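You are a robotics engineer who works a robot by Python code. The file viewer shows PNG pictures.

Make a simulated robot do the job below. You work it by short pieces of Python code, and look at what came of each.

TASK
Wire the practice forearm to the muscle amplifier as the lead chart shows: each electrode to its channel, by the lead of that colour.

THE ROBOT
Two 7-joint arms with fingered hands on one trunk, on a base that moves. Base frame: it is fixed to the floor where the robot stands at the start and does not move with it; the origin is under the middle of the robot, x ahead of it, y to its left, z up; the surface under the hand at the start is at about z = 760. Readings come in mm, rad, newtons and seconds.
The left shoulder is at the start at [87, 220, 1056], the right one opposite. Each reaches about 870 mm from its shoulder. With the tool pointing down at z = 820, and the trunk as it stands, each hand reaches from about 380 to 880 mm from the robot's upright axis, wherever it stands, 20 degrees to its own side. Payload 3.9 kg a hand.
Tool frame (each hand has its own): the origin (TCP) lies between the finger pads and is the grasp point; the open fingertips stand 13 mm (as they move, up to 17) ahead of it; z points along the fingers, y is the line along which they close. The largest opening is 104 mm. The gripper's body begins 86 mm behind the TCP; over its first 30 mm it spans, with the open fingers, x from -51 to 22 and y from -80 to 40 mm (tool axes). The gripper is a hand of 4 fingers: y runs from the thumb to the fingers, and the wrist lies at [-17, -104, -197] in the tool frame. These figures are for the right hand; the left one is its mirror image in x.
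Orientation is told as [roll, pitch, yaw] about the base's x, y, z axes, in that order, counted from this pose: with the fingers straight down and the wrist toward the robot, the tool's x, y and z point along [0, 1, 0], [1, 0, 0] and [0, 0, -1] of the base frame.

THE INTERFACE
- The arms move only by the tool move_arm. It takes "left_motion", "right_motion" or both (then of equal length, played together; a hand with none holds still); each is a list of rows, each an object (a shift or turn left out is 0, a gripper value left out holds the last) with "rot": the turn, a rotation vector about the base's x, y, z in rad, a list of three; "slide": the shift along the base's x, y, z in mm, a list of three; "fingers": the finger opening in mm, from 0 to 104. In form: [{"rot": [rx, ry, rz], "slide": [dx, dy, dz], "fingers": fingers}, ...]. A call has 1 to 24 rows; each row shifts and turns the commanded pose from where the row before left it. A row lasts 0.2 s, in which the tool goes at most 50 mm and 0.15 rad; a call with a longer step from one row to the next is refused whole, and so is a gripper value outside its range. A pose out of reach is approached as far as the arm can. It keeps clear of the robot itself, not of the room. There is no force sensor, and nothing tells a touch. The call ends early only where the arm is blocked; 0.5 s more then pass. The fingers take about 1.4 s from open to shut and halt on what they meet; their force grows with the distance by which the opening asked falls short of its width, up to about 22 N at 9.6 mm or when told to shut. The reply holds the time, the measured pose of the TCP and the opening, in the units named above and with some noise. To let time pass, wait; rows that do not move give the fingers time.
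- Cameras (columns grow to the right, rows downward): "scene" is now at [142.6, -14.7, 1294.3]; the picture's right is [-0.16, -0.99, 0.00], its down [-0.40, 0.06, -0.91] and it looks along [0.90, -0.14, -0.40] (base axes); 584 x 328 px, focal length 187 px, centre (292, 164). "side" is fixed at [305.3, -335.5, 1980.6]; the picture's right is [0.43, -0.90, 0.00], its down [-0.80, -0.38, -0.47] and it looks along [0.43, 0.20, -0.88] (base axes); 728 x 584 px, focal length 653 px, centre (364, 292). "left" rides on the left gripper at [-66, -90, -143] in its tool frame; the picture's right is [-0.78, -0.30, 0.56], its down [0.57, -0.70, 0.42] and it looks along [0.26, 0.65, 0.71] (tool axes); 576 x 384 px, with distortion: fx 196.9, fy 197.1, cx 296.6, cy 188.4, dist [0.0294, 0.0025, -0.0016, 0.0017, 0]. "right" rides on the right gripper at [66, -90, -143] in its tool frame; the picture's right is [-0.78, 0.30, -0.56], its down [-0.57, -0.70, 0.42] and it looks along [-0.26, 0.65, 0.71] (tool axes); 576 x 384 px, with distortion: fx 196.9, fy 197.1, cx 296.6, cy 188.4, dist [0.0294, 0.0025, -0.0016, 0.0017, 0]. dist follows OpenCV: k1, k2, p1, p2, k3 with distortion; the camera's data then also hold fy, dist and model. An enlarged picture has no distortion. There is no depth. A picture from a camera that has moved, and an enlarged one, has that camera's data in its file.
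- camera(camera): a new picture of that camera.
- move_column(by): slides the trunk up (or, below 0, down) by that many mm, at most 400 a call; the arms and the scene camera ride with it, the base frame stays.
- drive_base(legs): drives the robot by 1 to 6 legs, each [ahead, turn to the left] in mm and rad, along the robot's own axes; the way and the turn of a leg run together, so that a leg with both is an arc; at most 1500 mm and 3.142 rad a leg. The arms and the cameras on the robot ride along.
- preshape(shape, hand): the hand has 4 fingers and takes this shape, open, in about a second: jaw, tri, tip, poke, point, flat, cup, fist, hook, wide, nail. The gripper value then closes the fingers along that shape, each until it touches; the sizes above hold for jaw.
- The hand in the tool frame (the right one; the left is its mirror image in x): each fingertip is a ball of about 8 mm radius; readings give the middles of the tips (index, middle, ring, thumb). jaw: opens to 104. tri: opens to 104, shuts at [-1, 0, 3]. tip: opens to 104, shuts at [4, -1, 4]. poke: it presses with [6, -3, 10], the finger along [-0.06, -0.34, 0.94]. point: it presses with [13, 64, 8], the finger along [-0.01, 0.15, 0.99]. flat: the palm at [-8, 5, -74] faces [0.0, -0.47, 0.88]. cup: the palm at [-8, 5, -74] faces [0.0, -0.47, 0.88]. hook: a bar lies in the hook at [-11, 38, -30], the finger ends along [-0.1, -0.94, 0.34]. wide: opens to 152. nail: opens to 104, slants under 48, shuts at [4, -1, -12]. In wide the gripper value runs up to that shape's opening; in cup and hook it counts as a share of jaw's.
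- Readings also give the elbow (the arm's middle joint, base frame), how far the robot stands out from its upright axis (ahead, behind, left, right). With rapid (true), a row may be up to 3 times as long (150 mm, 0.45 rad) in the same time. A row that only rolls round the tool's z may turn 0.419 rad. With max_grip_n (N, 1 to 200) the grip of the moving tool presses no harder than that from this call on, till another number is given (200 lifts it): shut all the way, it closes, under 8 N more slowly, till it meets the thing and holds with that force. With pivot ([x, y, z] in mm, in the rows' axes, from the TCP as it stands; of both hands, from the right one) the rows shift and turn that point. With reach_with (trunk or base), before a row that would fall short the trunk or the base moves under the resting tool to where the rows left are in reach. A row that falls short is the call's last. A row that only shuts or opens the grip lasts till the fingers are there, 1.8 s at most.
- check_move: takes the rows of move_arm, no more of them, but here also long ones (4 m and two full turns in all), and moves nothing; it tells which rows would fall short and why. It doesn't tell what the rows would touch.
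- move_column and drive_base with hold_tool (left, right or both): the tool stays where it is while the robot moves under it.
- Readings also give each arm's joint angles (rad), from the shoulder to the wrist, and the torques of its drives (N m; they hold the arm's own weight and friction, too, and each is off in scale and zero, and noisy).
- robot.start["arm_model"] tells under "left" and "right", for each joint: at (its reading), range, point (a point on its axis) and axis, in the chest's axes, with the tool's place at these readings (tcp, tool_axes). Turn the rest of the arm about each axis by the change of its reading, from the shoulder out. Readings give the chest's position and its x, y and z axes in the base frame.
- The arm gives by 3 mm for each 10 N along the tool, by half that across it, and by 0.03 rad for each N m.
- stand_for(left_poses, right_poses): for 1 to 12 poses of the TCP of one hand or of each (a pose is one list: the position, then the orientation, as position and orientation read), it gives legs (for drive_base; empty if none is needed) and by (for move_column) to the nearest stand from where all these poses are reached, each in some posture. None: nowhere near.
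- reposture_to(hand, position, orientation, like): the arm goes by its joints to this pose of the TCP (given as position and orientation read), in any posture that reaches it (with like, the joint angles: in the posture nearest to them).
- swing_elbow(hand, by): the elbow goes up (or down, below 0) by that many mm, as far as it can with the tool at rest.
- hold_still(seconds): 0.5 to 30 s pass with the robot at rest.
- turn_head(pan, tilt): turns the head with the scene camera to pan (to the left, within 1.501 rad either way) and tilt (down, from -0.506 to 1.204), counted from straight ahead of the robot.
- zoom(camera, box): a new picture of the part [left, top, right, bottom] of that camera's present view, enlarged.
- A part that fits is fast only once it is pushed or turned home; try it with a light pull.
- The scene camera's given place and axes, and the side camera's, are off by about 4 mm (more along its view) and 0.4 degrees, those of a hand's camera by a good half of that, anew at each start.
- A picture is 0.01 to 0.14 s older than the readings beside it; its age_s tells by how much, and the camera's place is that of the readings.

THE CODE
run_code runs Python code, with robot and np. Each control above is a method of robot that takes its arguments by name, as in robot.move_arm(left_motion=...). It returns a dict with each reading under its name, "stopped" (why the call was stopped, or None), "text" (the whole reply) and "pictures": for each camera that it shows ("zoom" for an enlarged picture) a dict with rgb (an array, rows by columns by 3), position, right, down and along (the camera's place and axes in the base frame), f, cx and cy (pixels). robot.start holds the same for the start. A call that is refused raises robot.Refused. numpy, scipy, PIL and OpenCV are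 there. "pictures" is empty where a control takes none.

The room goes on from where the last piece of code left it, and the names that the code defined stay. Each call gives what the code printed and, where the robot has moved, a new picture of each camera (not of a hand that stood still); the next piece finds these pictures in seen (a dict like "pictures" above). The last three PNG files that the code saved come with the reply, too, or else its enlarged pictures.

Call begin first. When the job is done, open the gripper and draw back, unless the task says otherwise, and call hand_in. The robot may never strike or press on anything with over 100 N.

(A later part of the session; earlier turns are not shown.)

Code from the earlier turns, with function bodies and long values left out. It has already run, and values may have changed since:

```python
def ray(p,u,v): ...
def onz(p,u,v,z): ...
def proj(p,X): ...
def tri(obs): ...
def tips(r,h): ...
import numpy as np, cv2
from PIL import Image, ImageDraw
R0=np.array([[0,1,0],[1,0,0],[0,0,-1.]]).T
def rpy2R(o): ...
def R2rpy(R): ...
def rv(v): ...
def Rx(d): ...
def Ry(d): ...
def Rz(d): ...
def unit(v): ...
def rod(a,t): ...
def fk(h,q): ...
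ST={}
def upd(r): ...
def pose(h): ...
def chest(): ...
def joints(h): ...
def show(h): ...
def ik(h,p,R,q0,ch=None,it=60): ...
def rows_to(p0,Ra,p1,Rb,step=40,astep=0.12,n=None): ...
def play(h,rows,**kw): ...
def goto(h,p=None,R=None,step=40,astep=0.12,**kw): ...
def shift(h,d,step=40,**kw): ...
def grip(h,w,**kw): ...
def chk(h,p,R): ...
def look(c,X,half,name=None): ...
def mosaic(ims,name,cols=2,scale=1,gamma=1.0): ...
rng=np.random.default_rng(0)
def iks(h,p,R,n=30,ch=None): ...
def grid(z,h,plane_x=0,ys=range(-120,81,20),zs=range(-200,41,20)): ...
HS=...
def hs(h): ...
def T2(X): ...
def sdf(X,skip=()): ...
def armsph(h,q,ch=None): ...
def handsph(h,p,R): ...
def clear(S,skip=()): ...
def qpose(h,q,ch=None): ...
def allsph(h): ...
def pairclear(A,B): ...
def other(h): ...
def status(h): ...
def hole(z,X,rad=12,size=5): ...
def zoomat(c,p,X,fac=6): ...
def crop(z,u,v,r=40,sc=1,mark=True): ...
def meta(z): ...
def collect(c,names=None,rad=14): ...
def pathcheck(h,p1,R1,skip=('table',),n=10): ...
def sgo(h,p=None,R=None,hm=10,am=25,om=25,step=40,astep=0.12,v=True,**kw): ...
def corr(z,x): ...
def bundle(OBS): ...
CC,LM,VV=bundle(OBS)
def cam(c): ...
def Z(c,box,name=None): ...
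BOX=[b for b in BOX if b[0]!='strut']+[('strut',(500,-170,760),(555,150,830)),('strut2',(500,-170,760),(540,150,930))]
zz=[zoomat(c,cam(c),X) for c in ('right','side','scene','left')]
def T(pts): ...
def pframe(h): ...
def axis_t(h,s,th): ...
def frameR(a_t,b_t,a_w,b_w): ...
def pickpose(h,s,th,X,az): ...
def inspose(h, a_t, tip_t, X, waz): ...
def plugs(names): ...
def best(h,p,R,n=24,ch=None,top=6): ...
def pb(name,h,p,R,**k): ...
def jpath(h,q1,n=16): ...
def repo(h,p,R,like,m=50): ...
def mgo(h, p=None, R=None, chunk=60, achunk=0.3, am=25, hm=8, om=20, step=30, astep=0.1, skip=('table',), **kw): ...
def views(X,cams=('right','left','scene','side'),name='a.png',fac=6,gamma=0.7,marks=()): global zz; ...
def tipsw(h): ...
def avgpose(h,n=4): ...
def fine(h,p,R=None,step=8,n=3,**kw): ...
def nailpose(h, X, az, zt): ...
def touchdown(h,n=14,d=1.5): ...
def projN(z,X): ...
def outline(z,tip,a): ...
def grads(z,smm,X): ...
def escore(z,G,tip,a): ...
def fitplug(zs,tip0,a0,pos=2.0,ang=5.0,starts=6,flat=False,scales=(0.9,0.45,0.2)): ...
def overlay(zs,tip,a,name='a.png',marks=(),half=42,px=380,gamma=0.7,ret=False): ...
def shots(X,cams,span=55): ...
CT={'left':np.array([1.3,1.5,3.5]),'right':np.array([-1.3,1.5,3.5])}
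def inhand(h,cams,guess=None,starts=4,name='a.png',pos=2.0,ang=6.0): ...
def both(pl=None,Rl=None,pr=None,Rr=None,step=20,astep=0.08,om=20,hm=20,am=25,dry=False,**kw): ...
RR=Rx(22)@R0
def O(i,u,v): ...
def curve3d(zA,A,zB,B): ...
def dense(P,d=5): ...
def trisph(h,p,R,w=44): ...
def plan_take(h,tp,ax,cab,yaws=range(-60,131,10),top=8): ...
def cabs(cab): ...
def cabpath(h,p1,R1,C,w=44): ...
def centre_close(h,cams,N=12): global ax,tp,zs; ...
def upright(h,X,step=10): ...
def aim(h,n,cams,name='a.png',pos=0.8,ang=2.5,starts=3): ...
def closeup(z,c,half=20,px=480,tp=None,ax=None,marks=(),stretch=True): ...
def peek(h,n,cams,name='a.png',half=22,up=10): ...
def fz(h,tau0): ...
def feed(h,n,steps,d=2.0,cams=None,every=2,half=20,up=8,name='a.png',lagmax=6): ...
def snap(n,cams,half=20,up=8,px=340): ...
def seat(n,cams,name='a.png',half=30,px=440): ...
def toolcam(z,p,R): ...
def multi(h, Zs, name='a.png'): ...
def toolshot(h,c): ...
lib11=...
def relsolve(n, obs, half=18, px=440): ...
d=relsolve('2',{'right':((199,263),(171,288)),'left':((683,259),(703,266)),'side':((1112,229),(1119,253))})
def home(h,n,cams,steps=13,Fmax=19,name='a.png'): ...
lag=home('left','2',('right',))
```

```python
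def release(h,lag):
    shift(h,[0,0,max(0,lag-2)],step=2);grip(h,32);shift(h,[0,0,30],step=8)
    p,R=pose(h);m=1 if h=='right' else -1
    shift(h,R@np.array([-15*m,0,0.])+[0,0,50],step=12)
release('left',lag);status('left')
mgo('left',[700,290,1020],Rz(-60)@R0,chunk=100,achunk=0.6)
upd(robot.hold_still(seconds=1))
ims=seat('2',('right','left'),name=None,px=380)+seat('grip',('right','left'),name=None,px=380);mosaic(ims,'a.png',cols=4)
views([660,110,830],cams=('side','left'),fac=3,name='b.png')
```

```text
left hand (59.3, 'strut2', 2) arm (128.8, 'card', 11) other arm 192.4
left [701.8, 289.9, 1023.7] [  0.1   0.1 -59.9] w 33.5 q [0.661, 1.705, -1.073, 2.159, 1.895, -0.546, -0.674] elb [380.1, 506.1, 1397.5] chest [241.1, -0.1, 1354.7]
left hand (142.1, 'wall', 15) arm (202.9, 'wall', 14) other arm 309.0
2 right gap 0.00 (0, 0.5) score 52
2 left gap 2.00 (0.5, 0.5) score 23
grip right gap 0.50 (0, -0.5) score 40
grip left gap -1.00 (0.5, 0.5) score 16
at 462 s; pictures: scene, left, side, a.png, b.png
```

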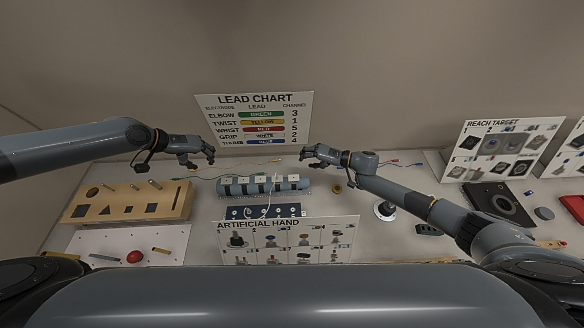

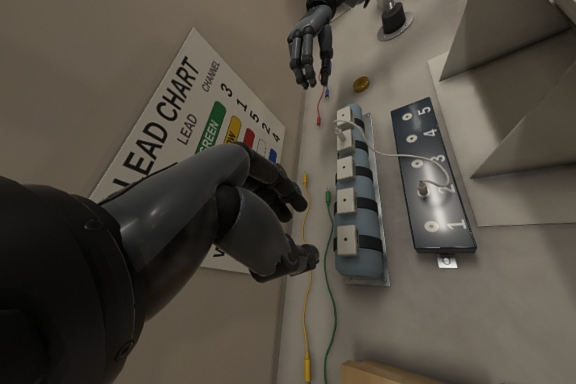

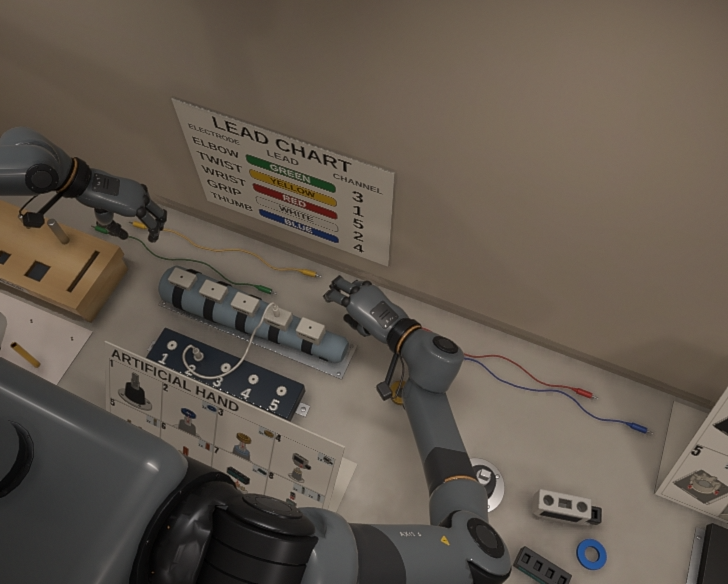

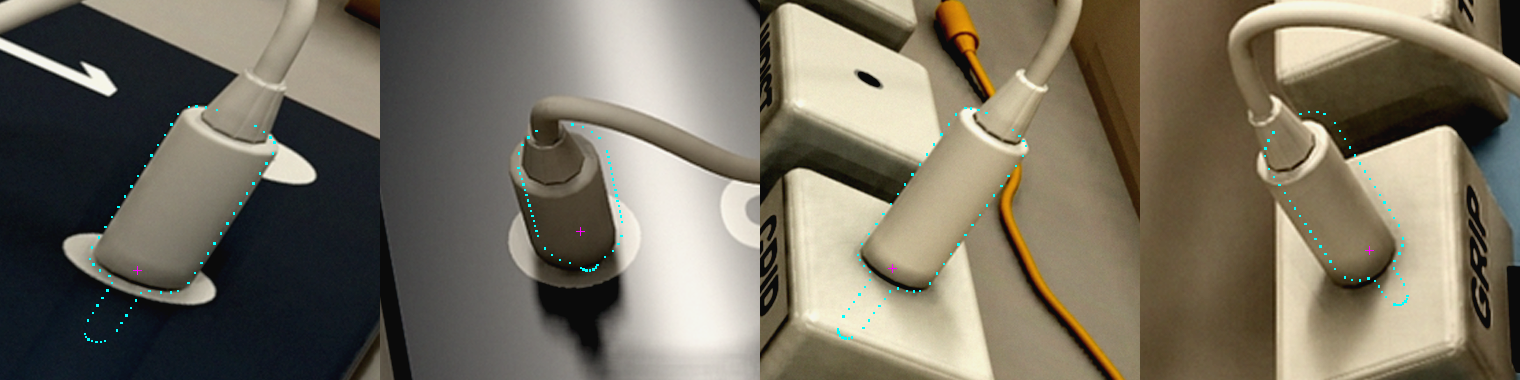

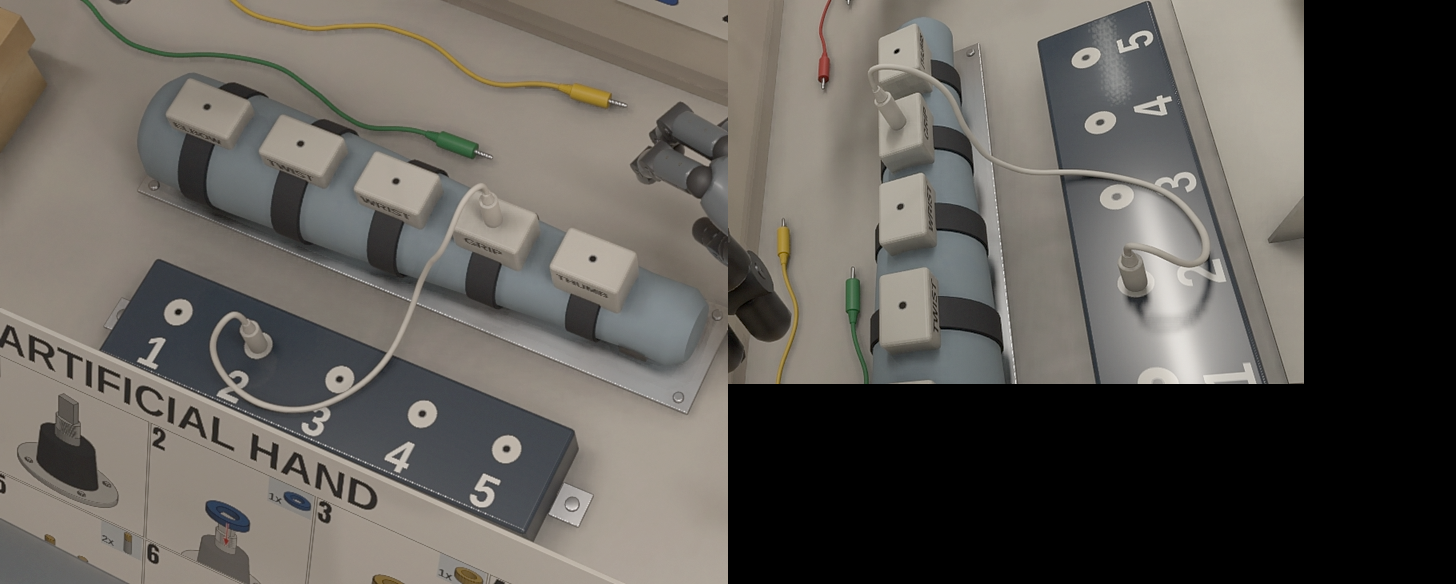

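```python
lib12=r'''
HUE={'yellow':(21,7),'green':(68,16),'red':(2,8),'blue':(111,10)}
def cmask(z,col):
    H=cv2.cvtColor(z['rgb'],cv2.COLOR_RGB2HSV).astype(float);h0,w=HUE[col];dh=np.abs((H[...,0]-h0+90)%180-90)
    return ((dh<w)&(H[...,1]>(165 if col=='yellow' else 110 if col=='red' else 85))&(H[...,2]>25)).astype(np.float32)
def samp(M,U): return cv2.remap(M,U[:,0].astype(np.float32).reshape(-1,1)[:32000],U[:,1].astype(np.float32).reshape(-1,1)[:32000],cv2.INTER_LINEAR)[:,0]
def findplug(col,X0,cams,half=(60,60,50),down=True,span=110):
    X0=np.array(X0,float);zs=[z for z in shots(X0,cams,span) if z is not None];Ms=[];Bs=[]
    for z in zs:
        k=z['f']/((X0-z['position'])@z['along']);M=cmask(z,col);Ms.append(cv2.GaussianBlur(M,(0,0),max(0.7,1.0*k)));Bs.append(cv2.GaussianBlur(M,(0,0),3.5*k))
    g=[np.arange(-h,h+1,4.0) for h in half];G=np.stack(np.meshgrid(*g,indexing='ij'),-1).reshape(-1,3)+X0
    S=np.zeros(len(G))
    for z,B in zip(zs,Bs): S+=np.concatenate([np.log(0.12+samp(B,projN(z,G[i:i+30000]))) for i in range(0,len(G),30000)])
    best=None;D=rng.normal(size=(400,3));D/=np.linalg.norm(D,axis=1,keepdims=True);D=D[D[:,2]<0.1]
    for c in G[np.argsort(-S)[:40]]:
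        sc=np.zeros(len(D))
        for z,M in zip(zs,Ms):
            v=unit(c-z['position']);N=np.cross(D,v);N/=np.linalg.norm(N,axis=1,keepdims=True)+1e-9
            for t in(-11,-5,0,5,11):
                for o,w in((-3.5,1),(0,1),(3.5,1),(-9,-0.8),(9,-0.8)): sc+=w*samp(M,projN(z,c+t*D+o*N))
            for t,w in((21,-3),(-19,2),(-26,1.5)): sc+=w*samp(M,projN(z,c+t*D))
        i=sc.argmax()
        if best is None or sc[i]>best[0]: best=(sc[i],c,D[i])
    sc,c,a=best;zs=shots(c,cams)
    tp,ax,s2=fitplug(zs,c+28*a,a,pos=2.5,ang=9,starts=6);print('found',col,tp,ax,round(sc,1),s2);return zs,tp,ax
def tableplug(tip,back,cams):
    tip=np.r_[tip[:2],764.5];a=unit(np.r_[np.array(tip[:2])-back[:2],0]);zs=shots(tip-25*a,cams)
    tp,ax,sc=fitplug(zs,tip,a,pos=2,ang=4,starts=5);az=np.degrees(np.arctan2(ax[1],ax[0]));print('table plug',tp,ax,'az %.1f'%az,sc);return zs,tp,ax,az
def nailsph(h,p,R):
    a=HS.copy()
    a[0]=[9,19,-12,8];a[1]=[10,37,-15,9];a[2]=[11,52,-34,10];a[3]=[11,42,-58,10];a[16]=[1,-21,-13,8];a[17]=[0,-43,-15,10];a[18]=[0,-47,-31,10];a[19]=[1,-52,-48,13];a[20]=[3,-39,-72,17]
    if h=='left': a[:,0]*=-1
    a[:,:3]=a[:,:3]@R.T+p;return a
'''
exec(lib12)
mgo('right',[760,-200,1020],RR,chunk=120,achunk=0.7)
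mgo('left',[770,420,1010],Rz(0)@R0,chunk=120,achunk=0.7)
zs,tp,ax,az=tableplug([824.6,494.8],[831,452],('left','side','scene'))
overlay(zs,tp,ax)
pn,Rn=nailpose('left',tp-28*ax,az,768);print(pn,np.degrees(R2rpy(Rn)),clear(nailsph('left',pn,Rn),('table',)))
pb('pick yellow','left',pn,Rn)
views([700,520,880],cams=('left','side'),fac=3,name='b.png')
```

```text
right [762.0, -199.3, 1017.2] [21.8 -0.3 -0.1] w 36.4 q [0.648, 1.477, -1.26, 2.162, 0.428, -0.496, 1.621] elb [414.9, -498.9, 1333.2] chest [241.0, -0.1, 1354.7]
right hand (120.8, 'wall', 2) arm (116.3, 'card', 13) other arm 319.6
left [768.9, 421.0, 1009.5] [-0.2  0.3 -0.1] w 33.5 q [0.496, 1.698, -1.105, 1.981, 0.764, -0.449, 1.037] elb [368.0, 508.5, 1379.1] chest [241.8, -0.9, 1352.0]
left hand (84.5, 'wall', 10) arm (203.6, 'wall', 14) other arm 320.0
table plug [822.38 494.36 765.88] [-0.12  0.99 -0.04] az 96.6 [64, 65, 69]
[824.58 471.1  755.4 ] [ 0.    0.   21.58] (1.6, 'wood', 26)
pick yellow [824.58 471.1  755.4 ] [ 0.    0.   21.58]
    [ 0.34  0.31  0.13  0.78  0.13 -0.53  0.24] margin 0.71 (37.1, 'wood', 13) elbow [ 441.86  306.43 1103.9 ]
    [ 0.66  0.05  1.19  0.69 -0.3  -0.53 -0.46] margin 0.45 (37.5, 'card', 5) elbow [ 509.8   243.09 1133.48]
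    [ 0.32  0.61 -0.54  0.82  0.33 -0.43  0.79] margin 0.79 (18.4, 'wood', 13) elbow [ 430.91  368.54 1128.83]
    [ 0.44  0.79 -1.06  0.83  0.34 -0.32  1.28] margin 0.80 (8.4, 'wood', 13) elbow [ 446.79  400.22 1162.55]
    [ 0.48  0.77 -0.78  0.55 -1.95  0.28 -2.97] margin 0.03 (-17.8, 'pegs', 13) elbow [ 462.39  396.93 1170.51]
    [ 0.33  0.51  0.14  0.61 -2.52  0.45  2.96] margin 0.04 (-30.7, 'pegs', 13) elbow [ 437.91  358.17 1125.9 ]
at 469 s; pictures: scene, right, left, side, a.png, b.png
```

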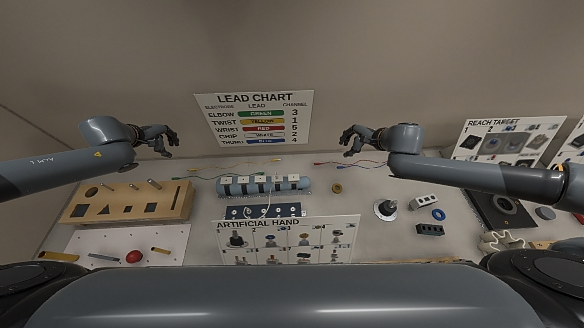

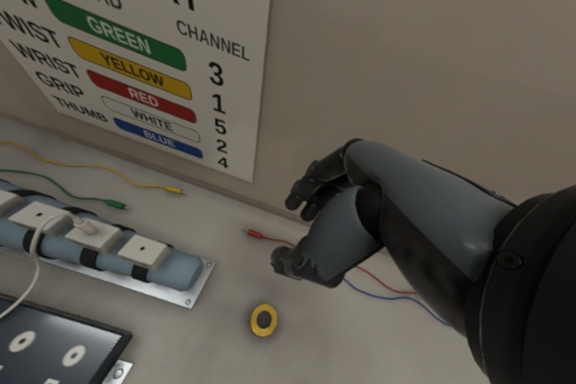

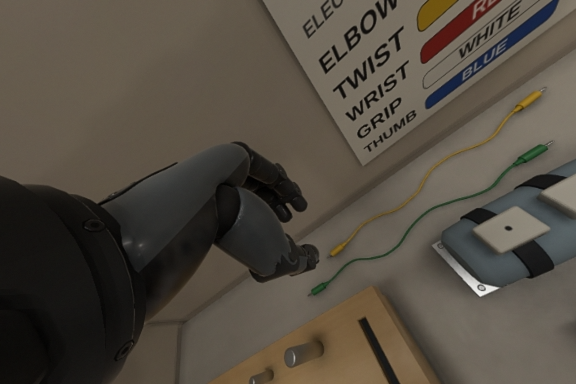

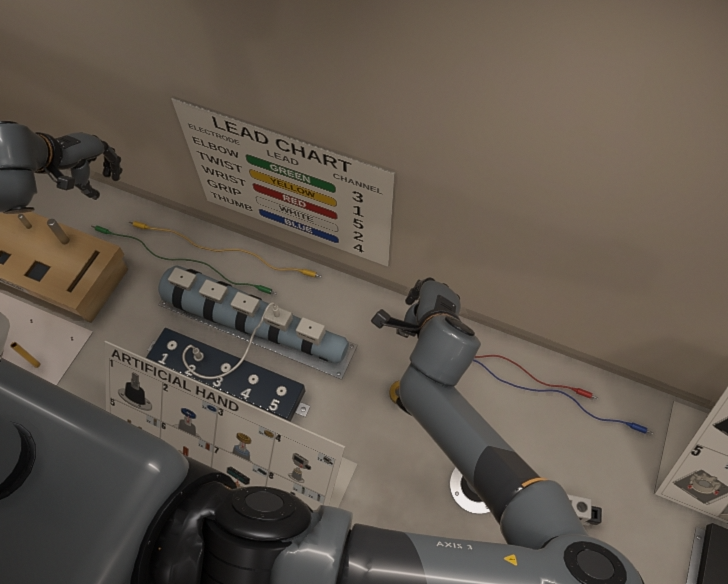

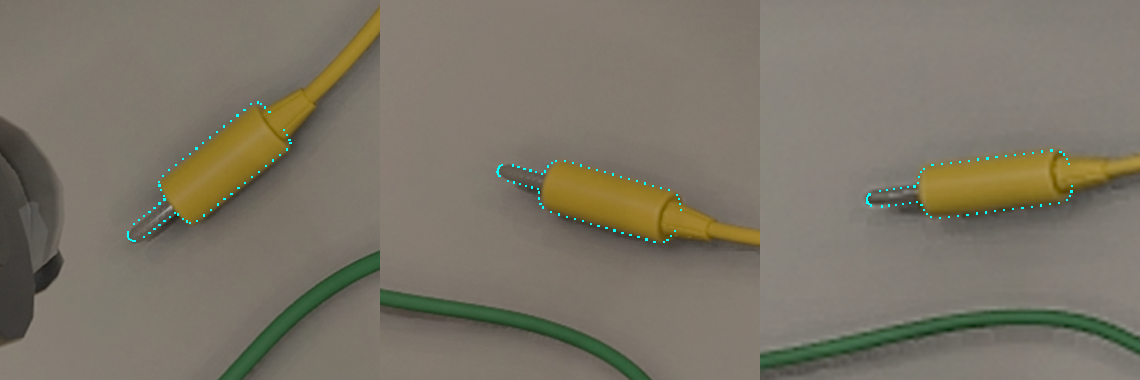

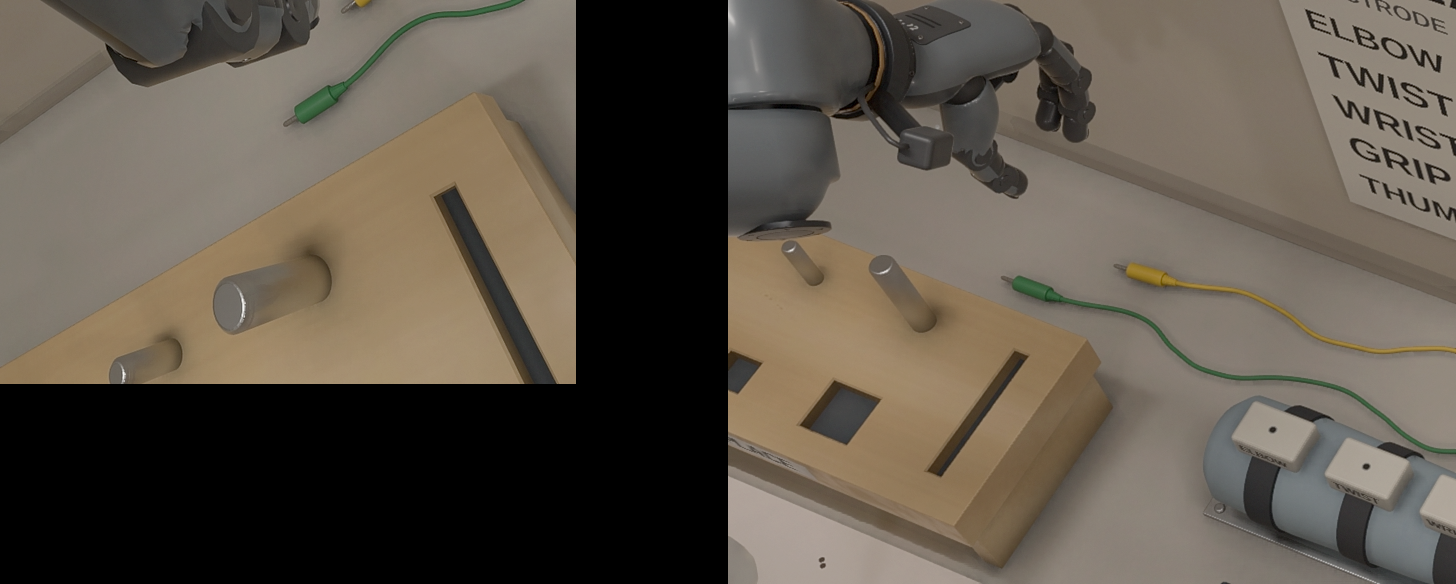

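```python
for n,a,b in [('corner',(479,93),(1087,339)),('peg top',(231,305),(882,265)),('peg base',(312,283),(923,322)),('peg2 top',(118,372),(789,246)),('green tip',(284,126),(1002,278))]:
    X,e=tri([O(0,*a),O(1,*b)]);print(n,X,T2(X),e)
print('base corner',onz(zz[1],1112-728,407,760),'far edge',onz(zz[1],830-728,238,862),onz(zz[0],0,368,862))
zs1,tg1,ag1,az1=tableplug([780.8,564.8],[785.8,521],('left','side','scene'))
zs2,tg2,ag2,az2=tableplug([809.4,107.8],[804,149],('left','side','scene','right'))
mosaic(overlay(zs1,tg1,ag1,ret=True,px=300)+overlay(zs2,tg2,ag2,ret=True,px=300),'a.png',cols=4)
views([850,130,790],cams=('left','right','side','scene'),fac=3,name='b.png')
```

```text
corner [729.41 419.34 847.49] [748.02 385.17 847.49] [0.64, 0.64]
peg top [692.81 526.32 917.38] [716.4  493.72 917.38] [0.01, 0.01]
peg base [692.44 529.55 847.27] [716.18 496.97 847.27] [1.16, 1.16]
peg2 top [690.27 620.11 883.22] [718.2  587.53 883.22] [0.34, 0.34]
green tip [777.88 564.54 762.87] [803.15 527.98 762.87] [0.62, 0.62]
base corner [723.1  427.32 760.  ] far edge [715.44 617.96 862.  ] [714.04 725.69 862.  ]
table plug [776.71 562.27 767.92] [-0.06  1.   -0.02] az 93.2 [71, 70, 76]
table plug [807.58 106.59 763.5 ] [ 0.09 -0.99 -0.07] az -85.0 [53, 67, 76, 44]
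at 469 s; pictures: a.png, b.png
```

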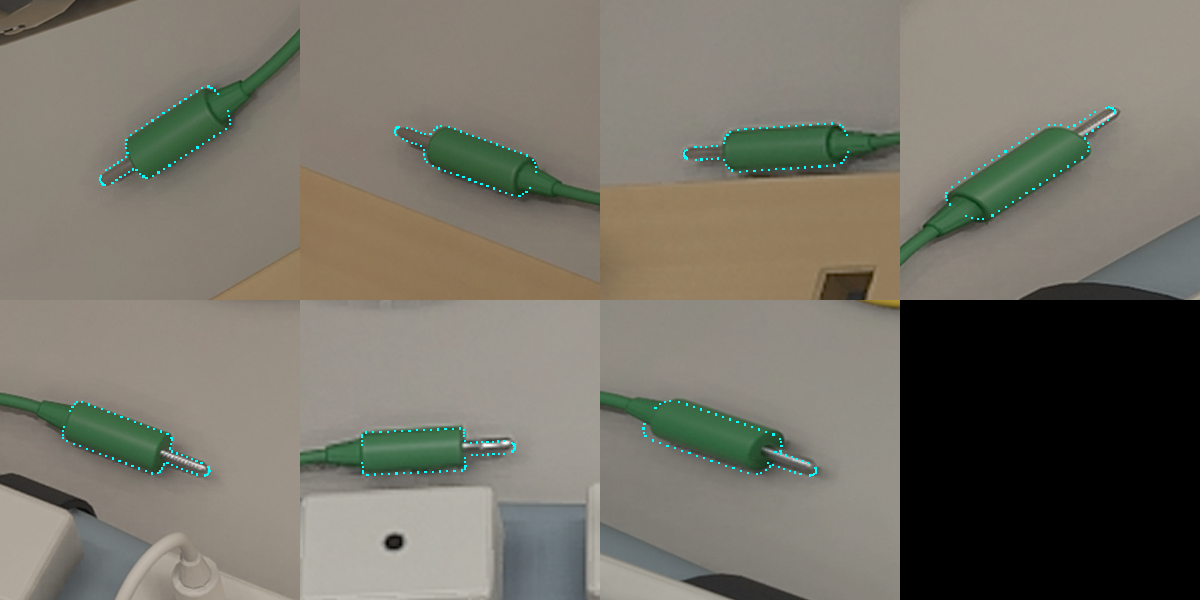

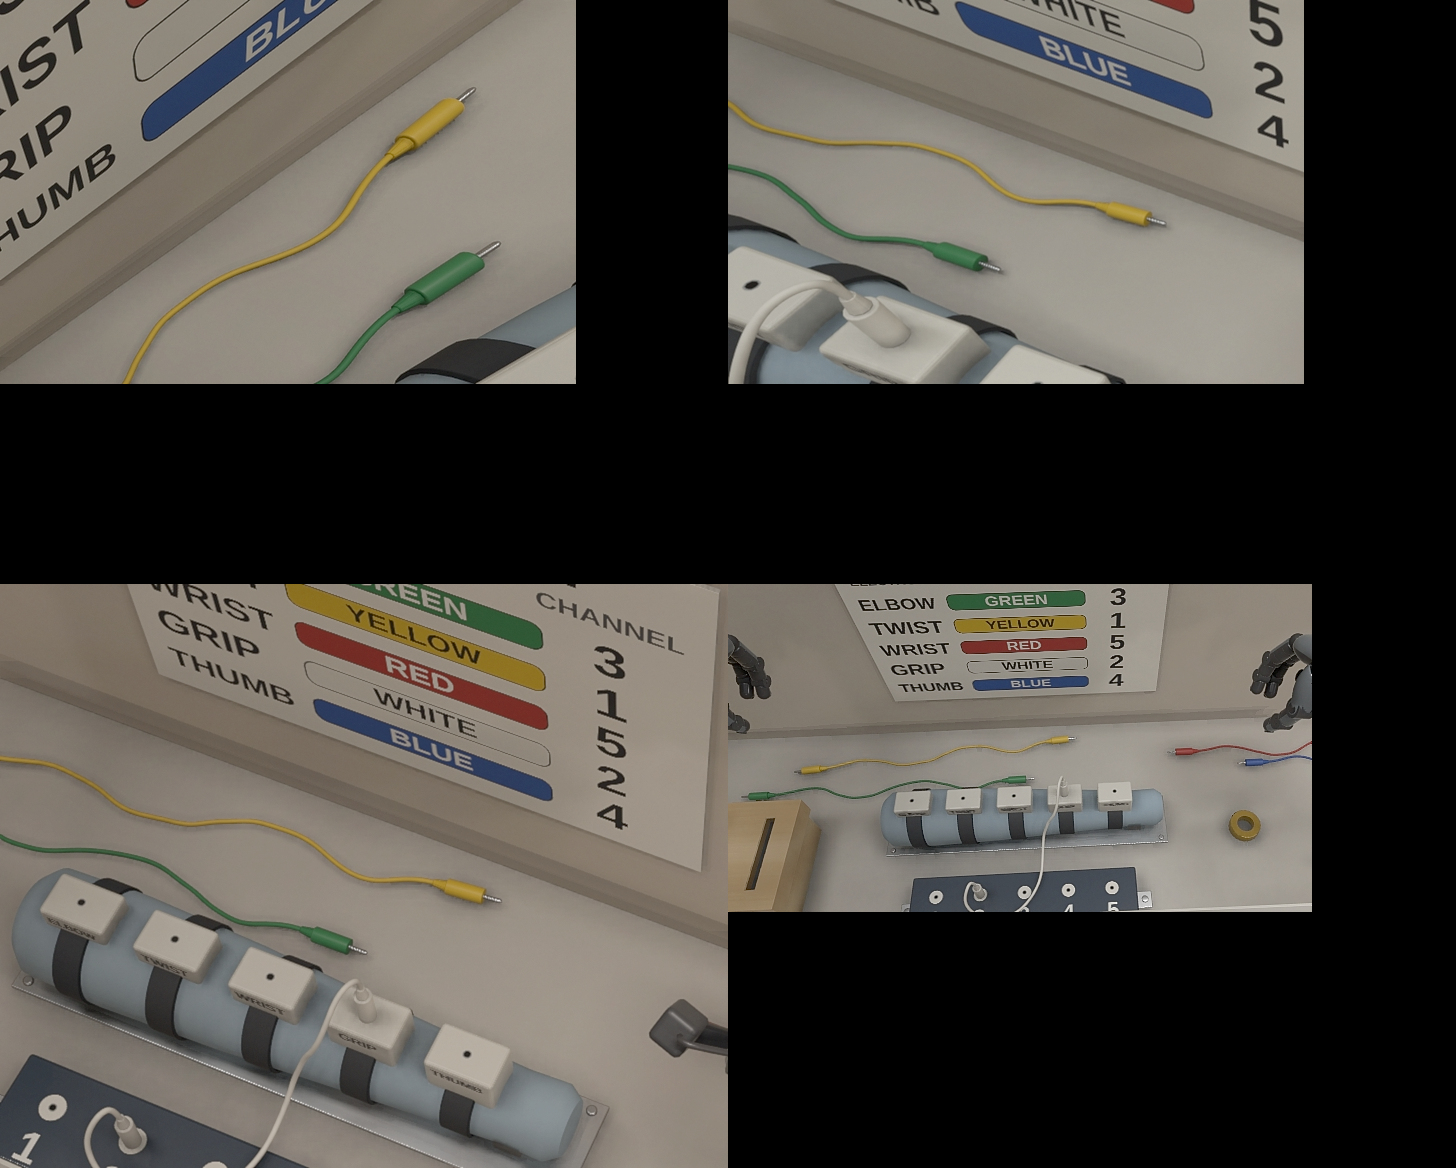

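```python
for n,obs in [('chart BR',[O(2,702,871),O(3,1155,691)]),('chart BL',[O(2,159,675),O(3,896,701)])]:
    X,e=tri(obs);print(n,X,T2(X),e)
for u,v in [(0,690),(728,948)]: print('band low',T2(onz(*O(2,u,v),759)))
BOX=[b for b in BOX if b[0] not in('wood','pegs')]+[('wood',(590,380,760),(750,950,849)),('pegs',(706,484,760),(727,506,919)),('pegs2',(706,575,760),(727,800,890))]
pn,Rn=nailpose('left',tp-28*ax,az,768);print(clear(nailsph('left',pn,Rn),('table',)),clear(nailsph('left',pn,Rn),('table','wood')))
upd(robot.preshape(shape='nail',hand='left')); grip('left',24)
mgo('left',pn+[-15,0,110],Rn,chunk=70) and mgo('left',pn+[-3,0,35],Rn,chunk=40,am=20)
print(clear(nailsph('left',*pose('left')),('table',)))
views(tp-28*ax+[0,0,15],cams=('left','side','scene','right'),name='b.png',fac=5)
```

```text
chart BR [937.29 -89.52 825.02] [ 932.15 -132.76  825.02] [0.03, 0.03]
chart BL [910.44 325.19 836.65] [924.5  282.75 836.65] [0.31, 0.31]
band low [907.96 429.59 759.  ]
band low [ 917.67 -160.79  759.  ]
(7.8, 'wall', 2) (7.8, 'wall', 2)
left [811.9, 472.7, 864.7] [ 0.  -0.3 21.8] w 24.6 q [0.38, 1.19, -1.035, 1.424, 0.41, -0.55, 1.365] elb [406.8, 477.9, 1241.4] chest [241.2, 0.5, 1351.7]
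left hand (38.1, 'wall', 2) arm (98.2, 'pegs', 13) other arm 320.3
left [821.0, 468.7, 790.6] [ 0.1  0.1 21.7] w 24.6 q [0.407, 0.942, -1.054, 1.08, 0.34, -0.426, 1.328] elb [432.4, 434.2, 1190.3] chest [241.1, 0.3, 1351.7]
left hand (28.9, 'wall', 2) arm (52.5, 'pegs', 14) other arm 320.2
(11.4, 'wall', 2)
at 477 s; pictures: scene, left, side, b.png
```

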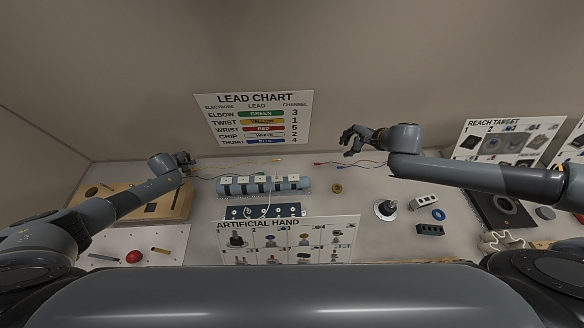

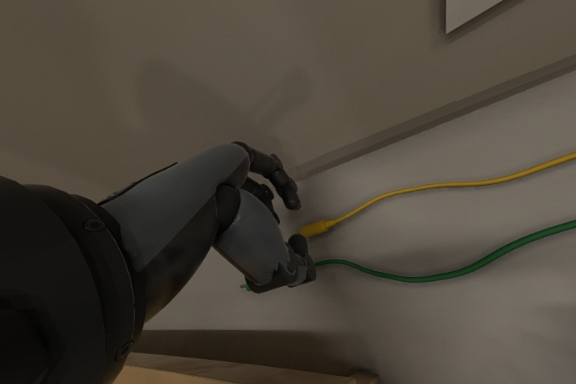

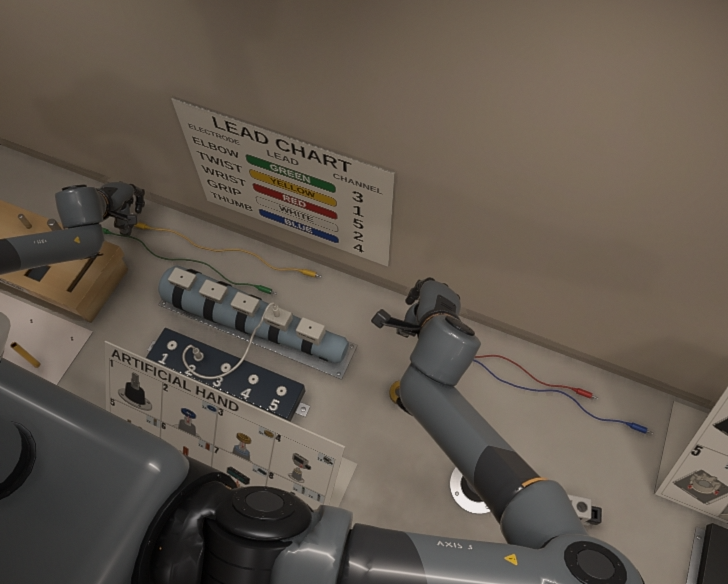

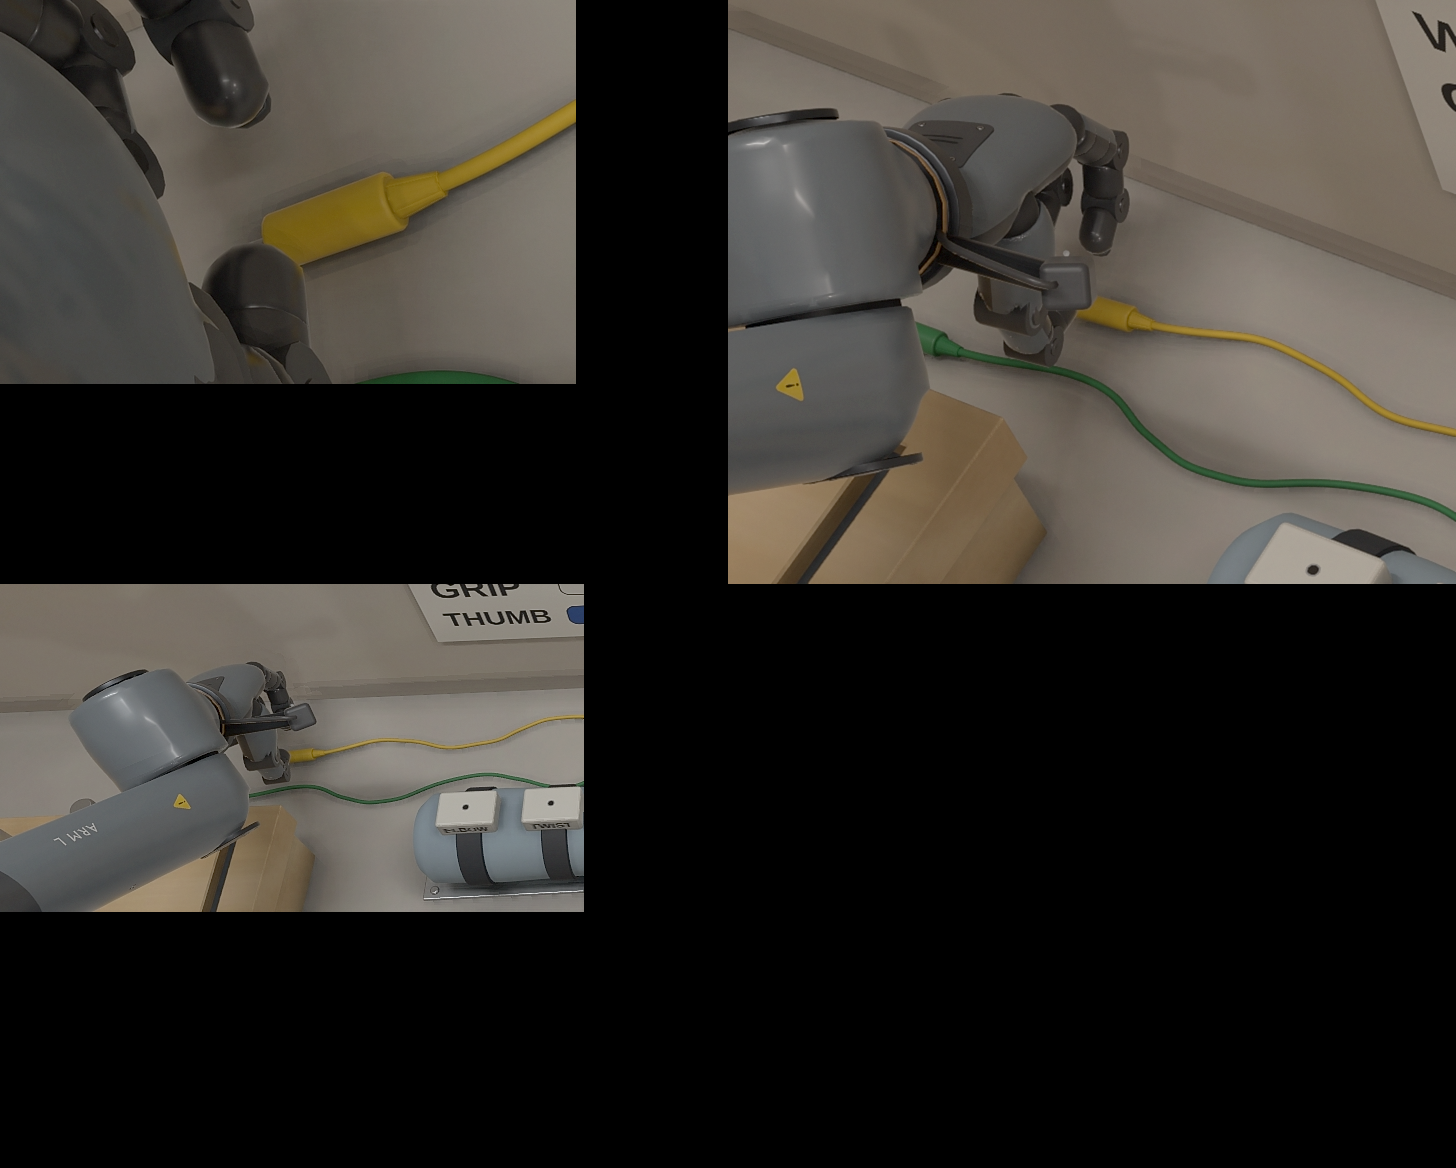

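```python
print(pathcheck('left',pn,Rn))
def nailpick(h,X,az,cams,lagmax=2.6):
    pn,Rn=nailpose(h,X,az,773.5);fine(h,pn,Rn,step=8);status(h)
    lag=touchdown(h,n=8);print(tipsw(h)[[0,3]]);c=np.r_[X[:2],768];ims=[closeup(z,c,40,360) for z in shots(c,cams) if z is not None]
    shift(h,[0,0,max(0,lag-1.2)]);grip(h,0,max_grip_n=5);upd(robot.hold_still(seconds=0.7));print(ST[h+'_grip_width'],np.array(ST[h+'_fingertips'])[[0,3]].tolist())
    shift(h,[0,0,24],step=8);upd(robot.hold_still(seconds=1.5));print(ST[h+'_grip_width'],np.array(ST[h+'_fingertips'])[[0,3]].tolist())
    c=c+[0,0,22];ims+=[closeup(z,c,40,360) for z in shots(c,cams) if z is not None];mosaic(ims,'a.png',cols=4)
if pathcheck('left',pn,Rn)[1][0]>12: nailpick('left',tp-28*ax,az,('left','side'))
```

```text
((18.0, 'wood', 26), (21.2, 'wood', 13), 320.1, array([ 0.45,  0.8 , -1.08,  0.83,  0.33, -0.32,  1.3 ]))
left hand (22.1, 'wood', 26) arm (26.7, 'wood', 13) other arm 320.1
[(np.float64(758.8), np.float64(0.1), 17.27), (np.float64(757.7), np.float64(0.5), 17.07), (np.float64(755.8), np.float64(0.1), 16.49), (np.float64(755.8), np.float64(1.6), 15.63), (np.float64(755.3), np.float64(2.6), 13.51)]
[[847.31 469.61 766.8 ]
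 [806.54 461.98 769.28]]
7.9 [[-8.2, 8.0, -12.4], [0.3, -15.2, -13.4]]
6.3 [[-8.2, 8.0, -12.4], [-0.6, -14.0, -12.9]]
at 489 s; pictures: scene, left, side, a.png
```

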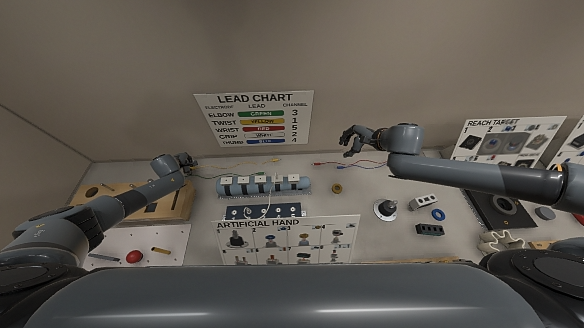

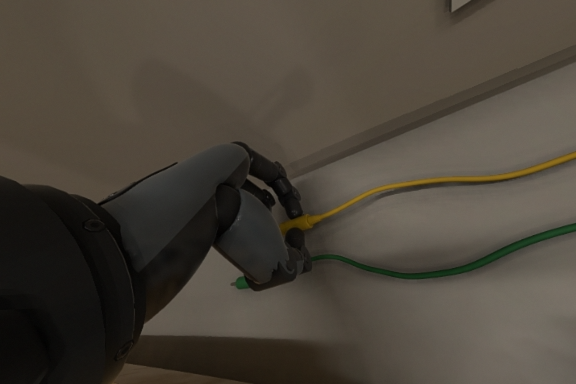

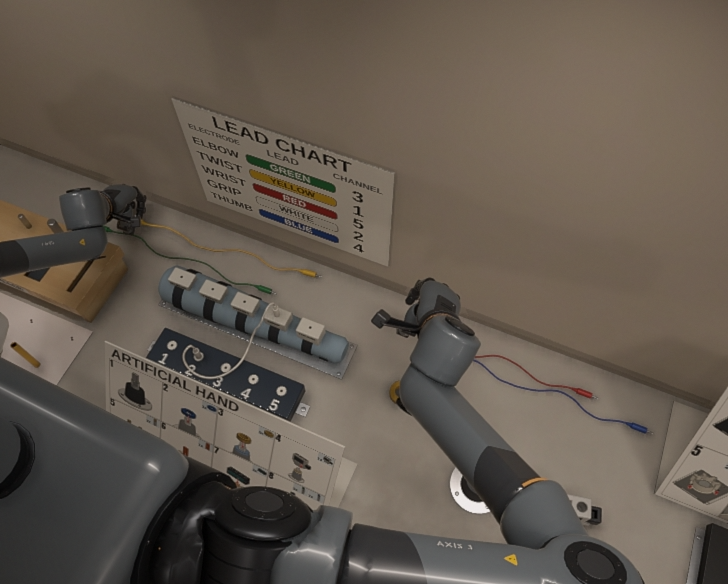

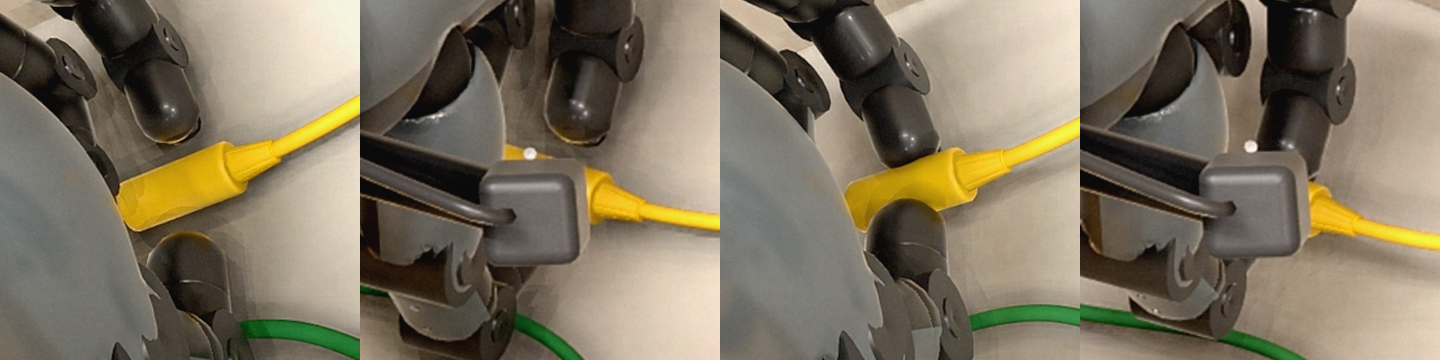

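```python
ok=mgo('left',[820,440,900],chunk=130,step=20) and mgo('left',[825,260,1090],Rz(10)@R0,chunk=140,step=20)
ok=ok and mgo('left',[825,150,1200],chunk=200,step=12) and mgo('left',[810,140,1290],chunk=200,step=8) and mgo('left',[735,120,1450],chunk=400,step=10)
grip('right',44)
mgo('right',[740,-90,1090],RR,chunk=200)
upd(robot.turn_head(pan=0,tilt=0.7))
upd(robot.hold_still(seconds=20));print(ST['left_grip_width'])
zs,tp,ax=findplug('yellow',[745,70,1080],('right','scene','side'))
overlay(zs,tp,ax)
```

```text
left [819.7, 440.8, 902.4] [ 0.1 -0.1 21.7] w 6.3 q [0.424, 1.239, -1.035, 1.562, 0.449, -0.667, 1.375] elb [412.1, 480.8, 1260.7] chest [241.6, -0.8, 1353.4]
left hand (31.6, 'wall', 2) arm (145.8, 'pegs', 13) other arm 320.2
left [826.3, 259.9, 1089.6] [0.1 0.3 9.9] w 6.4 q [0.716, 1.326, -0.946, 2.1, 0.716, -1.155, 1.267] elb [446.7, 479.7, 1315.2] chest [241.1, -1.1, 1351.0]
left hand (33.8, 'wall', 2) arm (158.9, 'wall', 14) other arm 319.2
left [824.2, 150.2, 1200.3] [0.2 0.5 9.9] w 6.4 q [1.033, 1.11, -0.929, 2.138, 0.864, -1.538, 1.347] elb [526.1, 431.8, 1325.6] chest [240.5, -0.4, 1354.2]
left hand (40.9, 'wall', 2) arm (166.0, 'wall', 14) other arm 275.5
left [809.6, 140.7, 1289.8] [0.1 0.3 9.7] w 6.4 q [1.175, 1.101, -0.801, 2.143, 1.045, -1.709, 1.318] elb [540.4, 424.3, 1360.6] chest [240.4, -0.2, 1354.2]
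left hand (56.0, 'wall', 2) arm (180.8, 'wall', 14) other arm 317.1
left [736.6, 119.9, 1450.6] [0.1 0.3 9.7] w 6.3 q [1.74, 1.243, -0.887, 2.11, 1.552, -1.836, 1.393] elb [512.2, 414.2, 1486.2] chest [242.4, 0.2, 1352.1]
left hand (129.9, 'wall', 2) arm (254.3, 'wall', 14) other arm 314.0
right [738.2, -89.2, 1088.8] [22.1  0.2  0. ] w 43.1 q [0.841, 1.335, -1.251, 2.375, 0.506, -0.874, 1.723] elb [460.1, -475.3, 1323.1] chest [242.2, 0.1, 1352.1]
right hand (139.2, 'wall', 2) arm (154.9, 'card', 13) other arm 259.0
4.2
found yellow [ 730.62   67.28 1049.05] [ 0.09  0.05 -0.99] 50.7 [37, 47, 52]
at 532 s; pictures: scene, right, left, side, a.png
```

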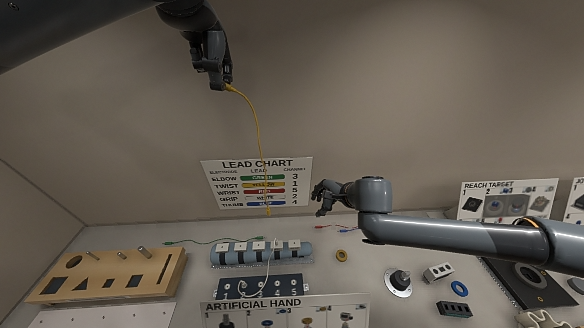

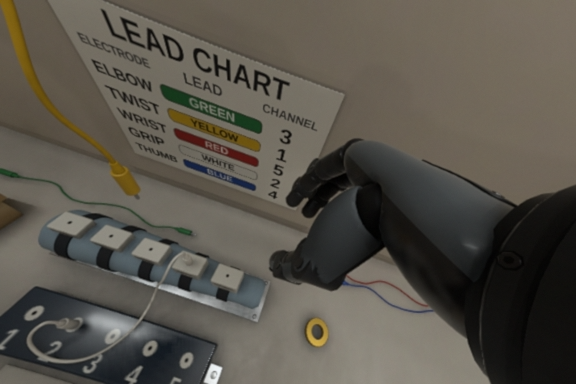

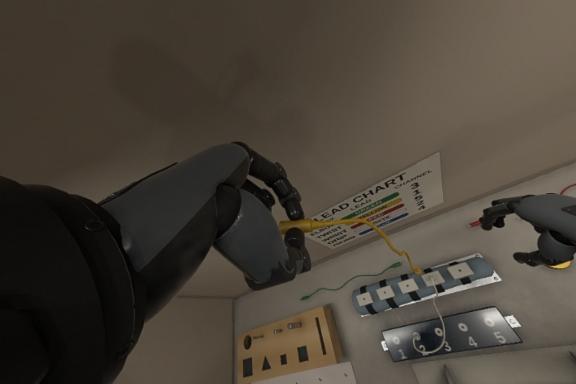

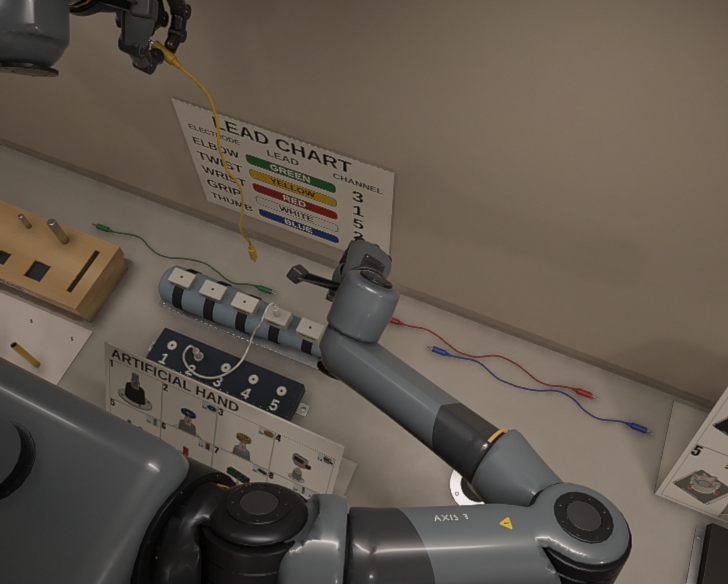

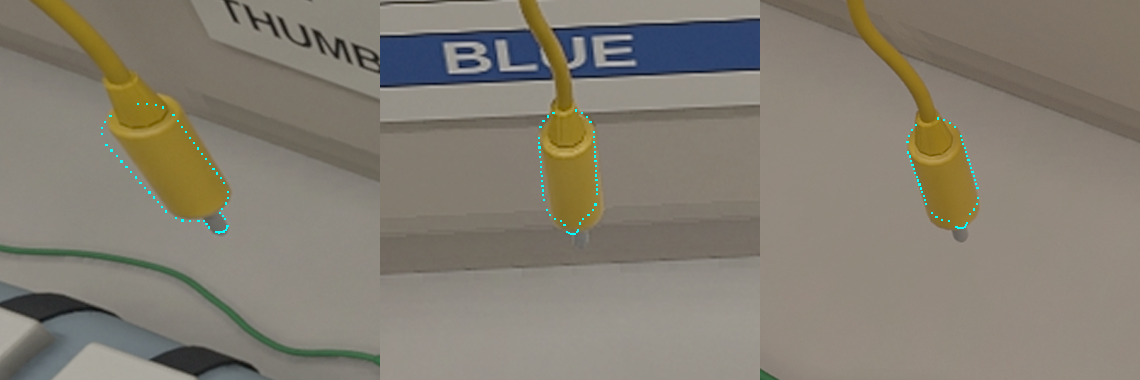

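```python
lib13=r'''
def trace(col,tp,ax,cams,L=170,step=7):
    c=tp+[0,0,120];zs=[z for z in shots(c,cams,span=130) if z is not None];Ms=[]
    for z in zs:
        k=z['f']/((c-z['position'])@z['along']);M=cmask(z,col);D=cv2.distanceTransform((M<0.5).astype(np.uint8),cv2.DIST_L2,3)/k;Ms.append(np.minimum(D,6).astype(np.float32)+0.001)
    beams=[(0,[tp-52*ax],-ax)]
    for s_ in range(int(L/step)):
        out=[]
        for cost,P,d in beams:
            D=d+rng.normal(size=(120,3))*0.3;D/=np.linalg.norm(D,axis=1,keepdims=True);Q=P[-1]+step*D;cs=1.5*(1-D@d)+0.15*(1-D[:,2])
            for z,M in zip(zs,Ms):
                v=samp(M,projN(z,Q));cs=cs+np.where(v<=0,2,v)*0.5
            for i in np.argsort(cs)[:4]: out.append((cost+cs[i],P+[Q[i]],D[i]))
        out.sort(key=lambda t:t[0]);beams=out[:14]
    P=np.array(beams[0][1]);ims=[]
    for z in zs:
        im=Image.fromarray((255*(z['rgb']/255.)**0.7).astype(np.uint8));d=ImageDraw.Draw(im)
        for u,v in projN(z,P): d.ellipse([u-2,v-2,u+2,v+2],outline=(255,0,255))
        ims.append(im.resize((400,int(400*im.height/im.width))))
    mosaic(ims,'b.png',cols=4);return P
def plan_take(h,tp,ax,cab,yaws=range(-30,101,10),top=4,pref=20):
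    C=np.r_[cabs(cab),[np.r_[tp-t*ax,6] for t in(18,26,34,40)]];m=1 if h=='right' else -1;res=[];Oa=allsph(other(h))
    for yaw in yaws:
        for tx in(-28,-22,-15,-8,0,8):
            for ty in(-12,-5,5):
                at=unit([m*np.tan(np.radians(tx)),np.tan(np.radians(ty)),1]);R=frameR(at,np.array([0,1.,0]),ax,Rz(m*yaw)@[1,0,0]);p=tp-30*ax-R@CT[h]
                bestc=None
                for dt in([-1,0,0],[-0.8,0,-0.6]):
                    d=R@(np.array(dt)*[m,1,1]);c=min(pairclear(trisph(h,p+d*s_,R),C) for s_ in(0,12,25,45,70))
                    if bestc is None or c>bestc[0]: bestc=(c,d)
                A=trisph(h,p,R);env=clear(A)[0];oc=pairclear(A,Oa)
                res.append((min(bestc[0],8)-0.12*abs(tx)-0.1*abs(ty+5)+min(env-45,0)+min(oc-35,0)-0.02*abs(yaw-pref),bestc[0],yaw,tx,ty,env,oc,p,R,bestc[1]))
    res.sort(key=lambda r:-r[0]);out=[]
    for r in res:
        if all(o[2]!=r[2] for o in out):
            out.append(r+(chk(h,r[7]+70*r[9],r[8])['text'].startswith('every row') and chk(h,r[7],r[8])['text'].startswith('every row'),))
            print('score %.1f cable %.1f yaw %d tx %d ty %d env %.0f other %.0f'%r[:7],np.degrees(R2rpy(r[8])),r[9],out[-1][-1])
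        if len(out)>=top: break
    return out
def approach(h,r_,cab,cams):
    global tp,ax,zs
    pg,Rg,d=r_[7:10];c=cabpath(h,pg+75*d,Rg,cabs(cab));print('cable clearance on the way',c)
    if c<12 or not mgo(h,pg+75*d,Rg,chunk=150,achunk=0.6,step=25): return False
    zs=shots(tp-20*ax,cams);tp,ax,sc=fitplug(zs,tp,ax,starts=4,pos=3);print(tp,ax,sc)
    fine(h,tp-30*ax-Rg@CT[h],Rg,step=8,n=1);upd(robot.hold_still(seconds=0.7))
    zs=shots(tp-20*ax,cams);tp,ax,sc=fitplug(zs,tp,ax,starts=3)
    p,R=avgpose(h,1);print(tp,ax,sc,'pinch point off',R.T@(tp-30*ax-p)-CT[h],R.T@ax);show(h)
    overlay(zs,tp,ax,marks=tipsw(h)[[0,1,3]]);return True
'''
exec(lib13)
upd(robot.hold_still(seconds=1));print(ST['left_grip_width'],np.array(ST['left_fingertips'])[[0,3]].tolist())
zs=shots(tp-20*ax,('right','scene','side'));tp,ax,sc=fitplug(zs,tp,ax,starts=8,pos=2.5,ang=7);print(tp,ax,sc)
ims=overlay(zs,tp,ax,ret=True);p,R=pose('left');ims+=[closeup(z,p+[0,0,12],35,380) for z in shots(p+[0,0,12],('left',))];mosaic(ims,'a.png',cols=4)
cab=trace('yellow',tp,ax,('right','scene','side'));print(cab[::3])
PT=plan_take('right',tp,ax,cab)
```

```text
4.2 [[-8.4, 7.2, -11.4], [-0.6, -14.0, -12.9]]
[ 730.73   67.43 1048.93] [ 0.09  0.06 -0.99] [37, 46, 52]
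[[ 726.26   64.56 1100.66]
 [ 726.41   66.04 1121.34]
 [ 721.67   68.07 1141.67]
 [ 719.6    66.59 1162.4 ]
 [ 723.81   63.83 1182.73]
 [ 733.44   62.27 1201.2 ]
 [ 735.01   61.36 1221.99]
 [ 734.76   60.03 1242.94]
 [ 731.01   60.3  1263.56]]
score 6.2 cable 9.0 yaw 20 tx -15 ty -5 env 139 other 222 [ 16.32 -10.54  19.76] [ 0.37 -0.89 -0.28] True
score 6.0 cable 9.6 yaw 10 tx -15 ty -5 env 141 other 219 [ 17.31 -10.22   9.59] [ 0.21 -0.93 -0.29] True
score 6.0 cable 8.2 yaw 30 tx -15 ty -5 env 136 other 224 [ 15.29 -10.68  29.95] [ 0.52 -0.81 -0.26] True
score 5.8 cable 10.1 yaw 0 tx -15 ty -5 env 144 other 215 [18.23 -9.74 -0.55] [ 0.04 -0.95 -0.31] True
at 533 s; pictures: scene, side, a.png, b.png
```

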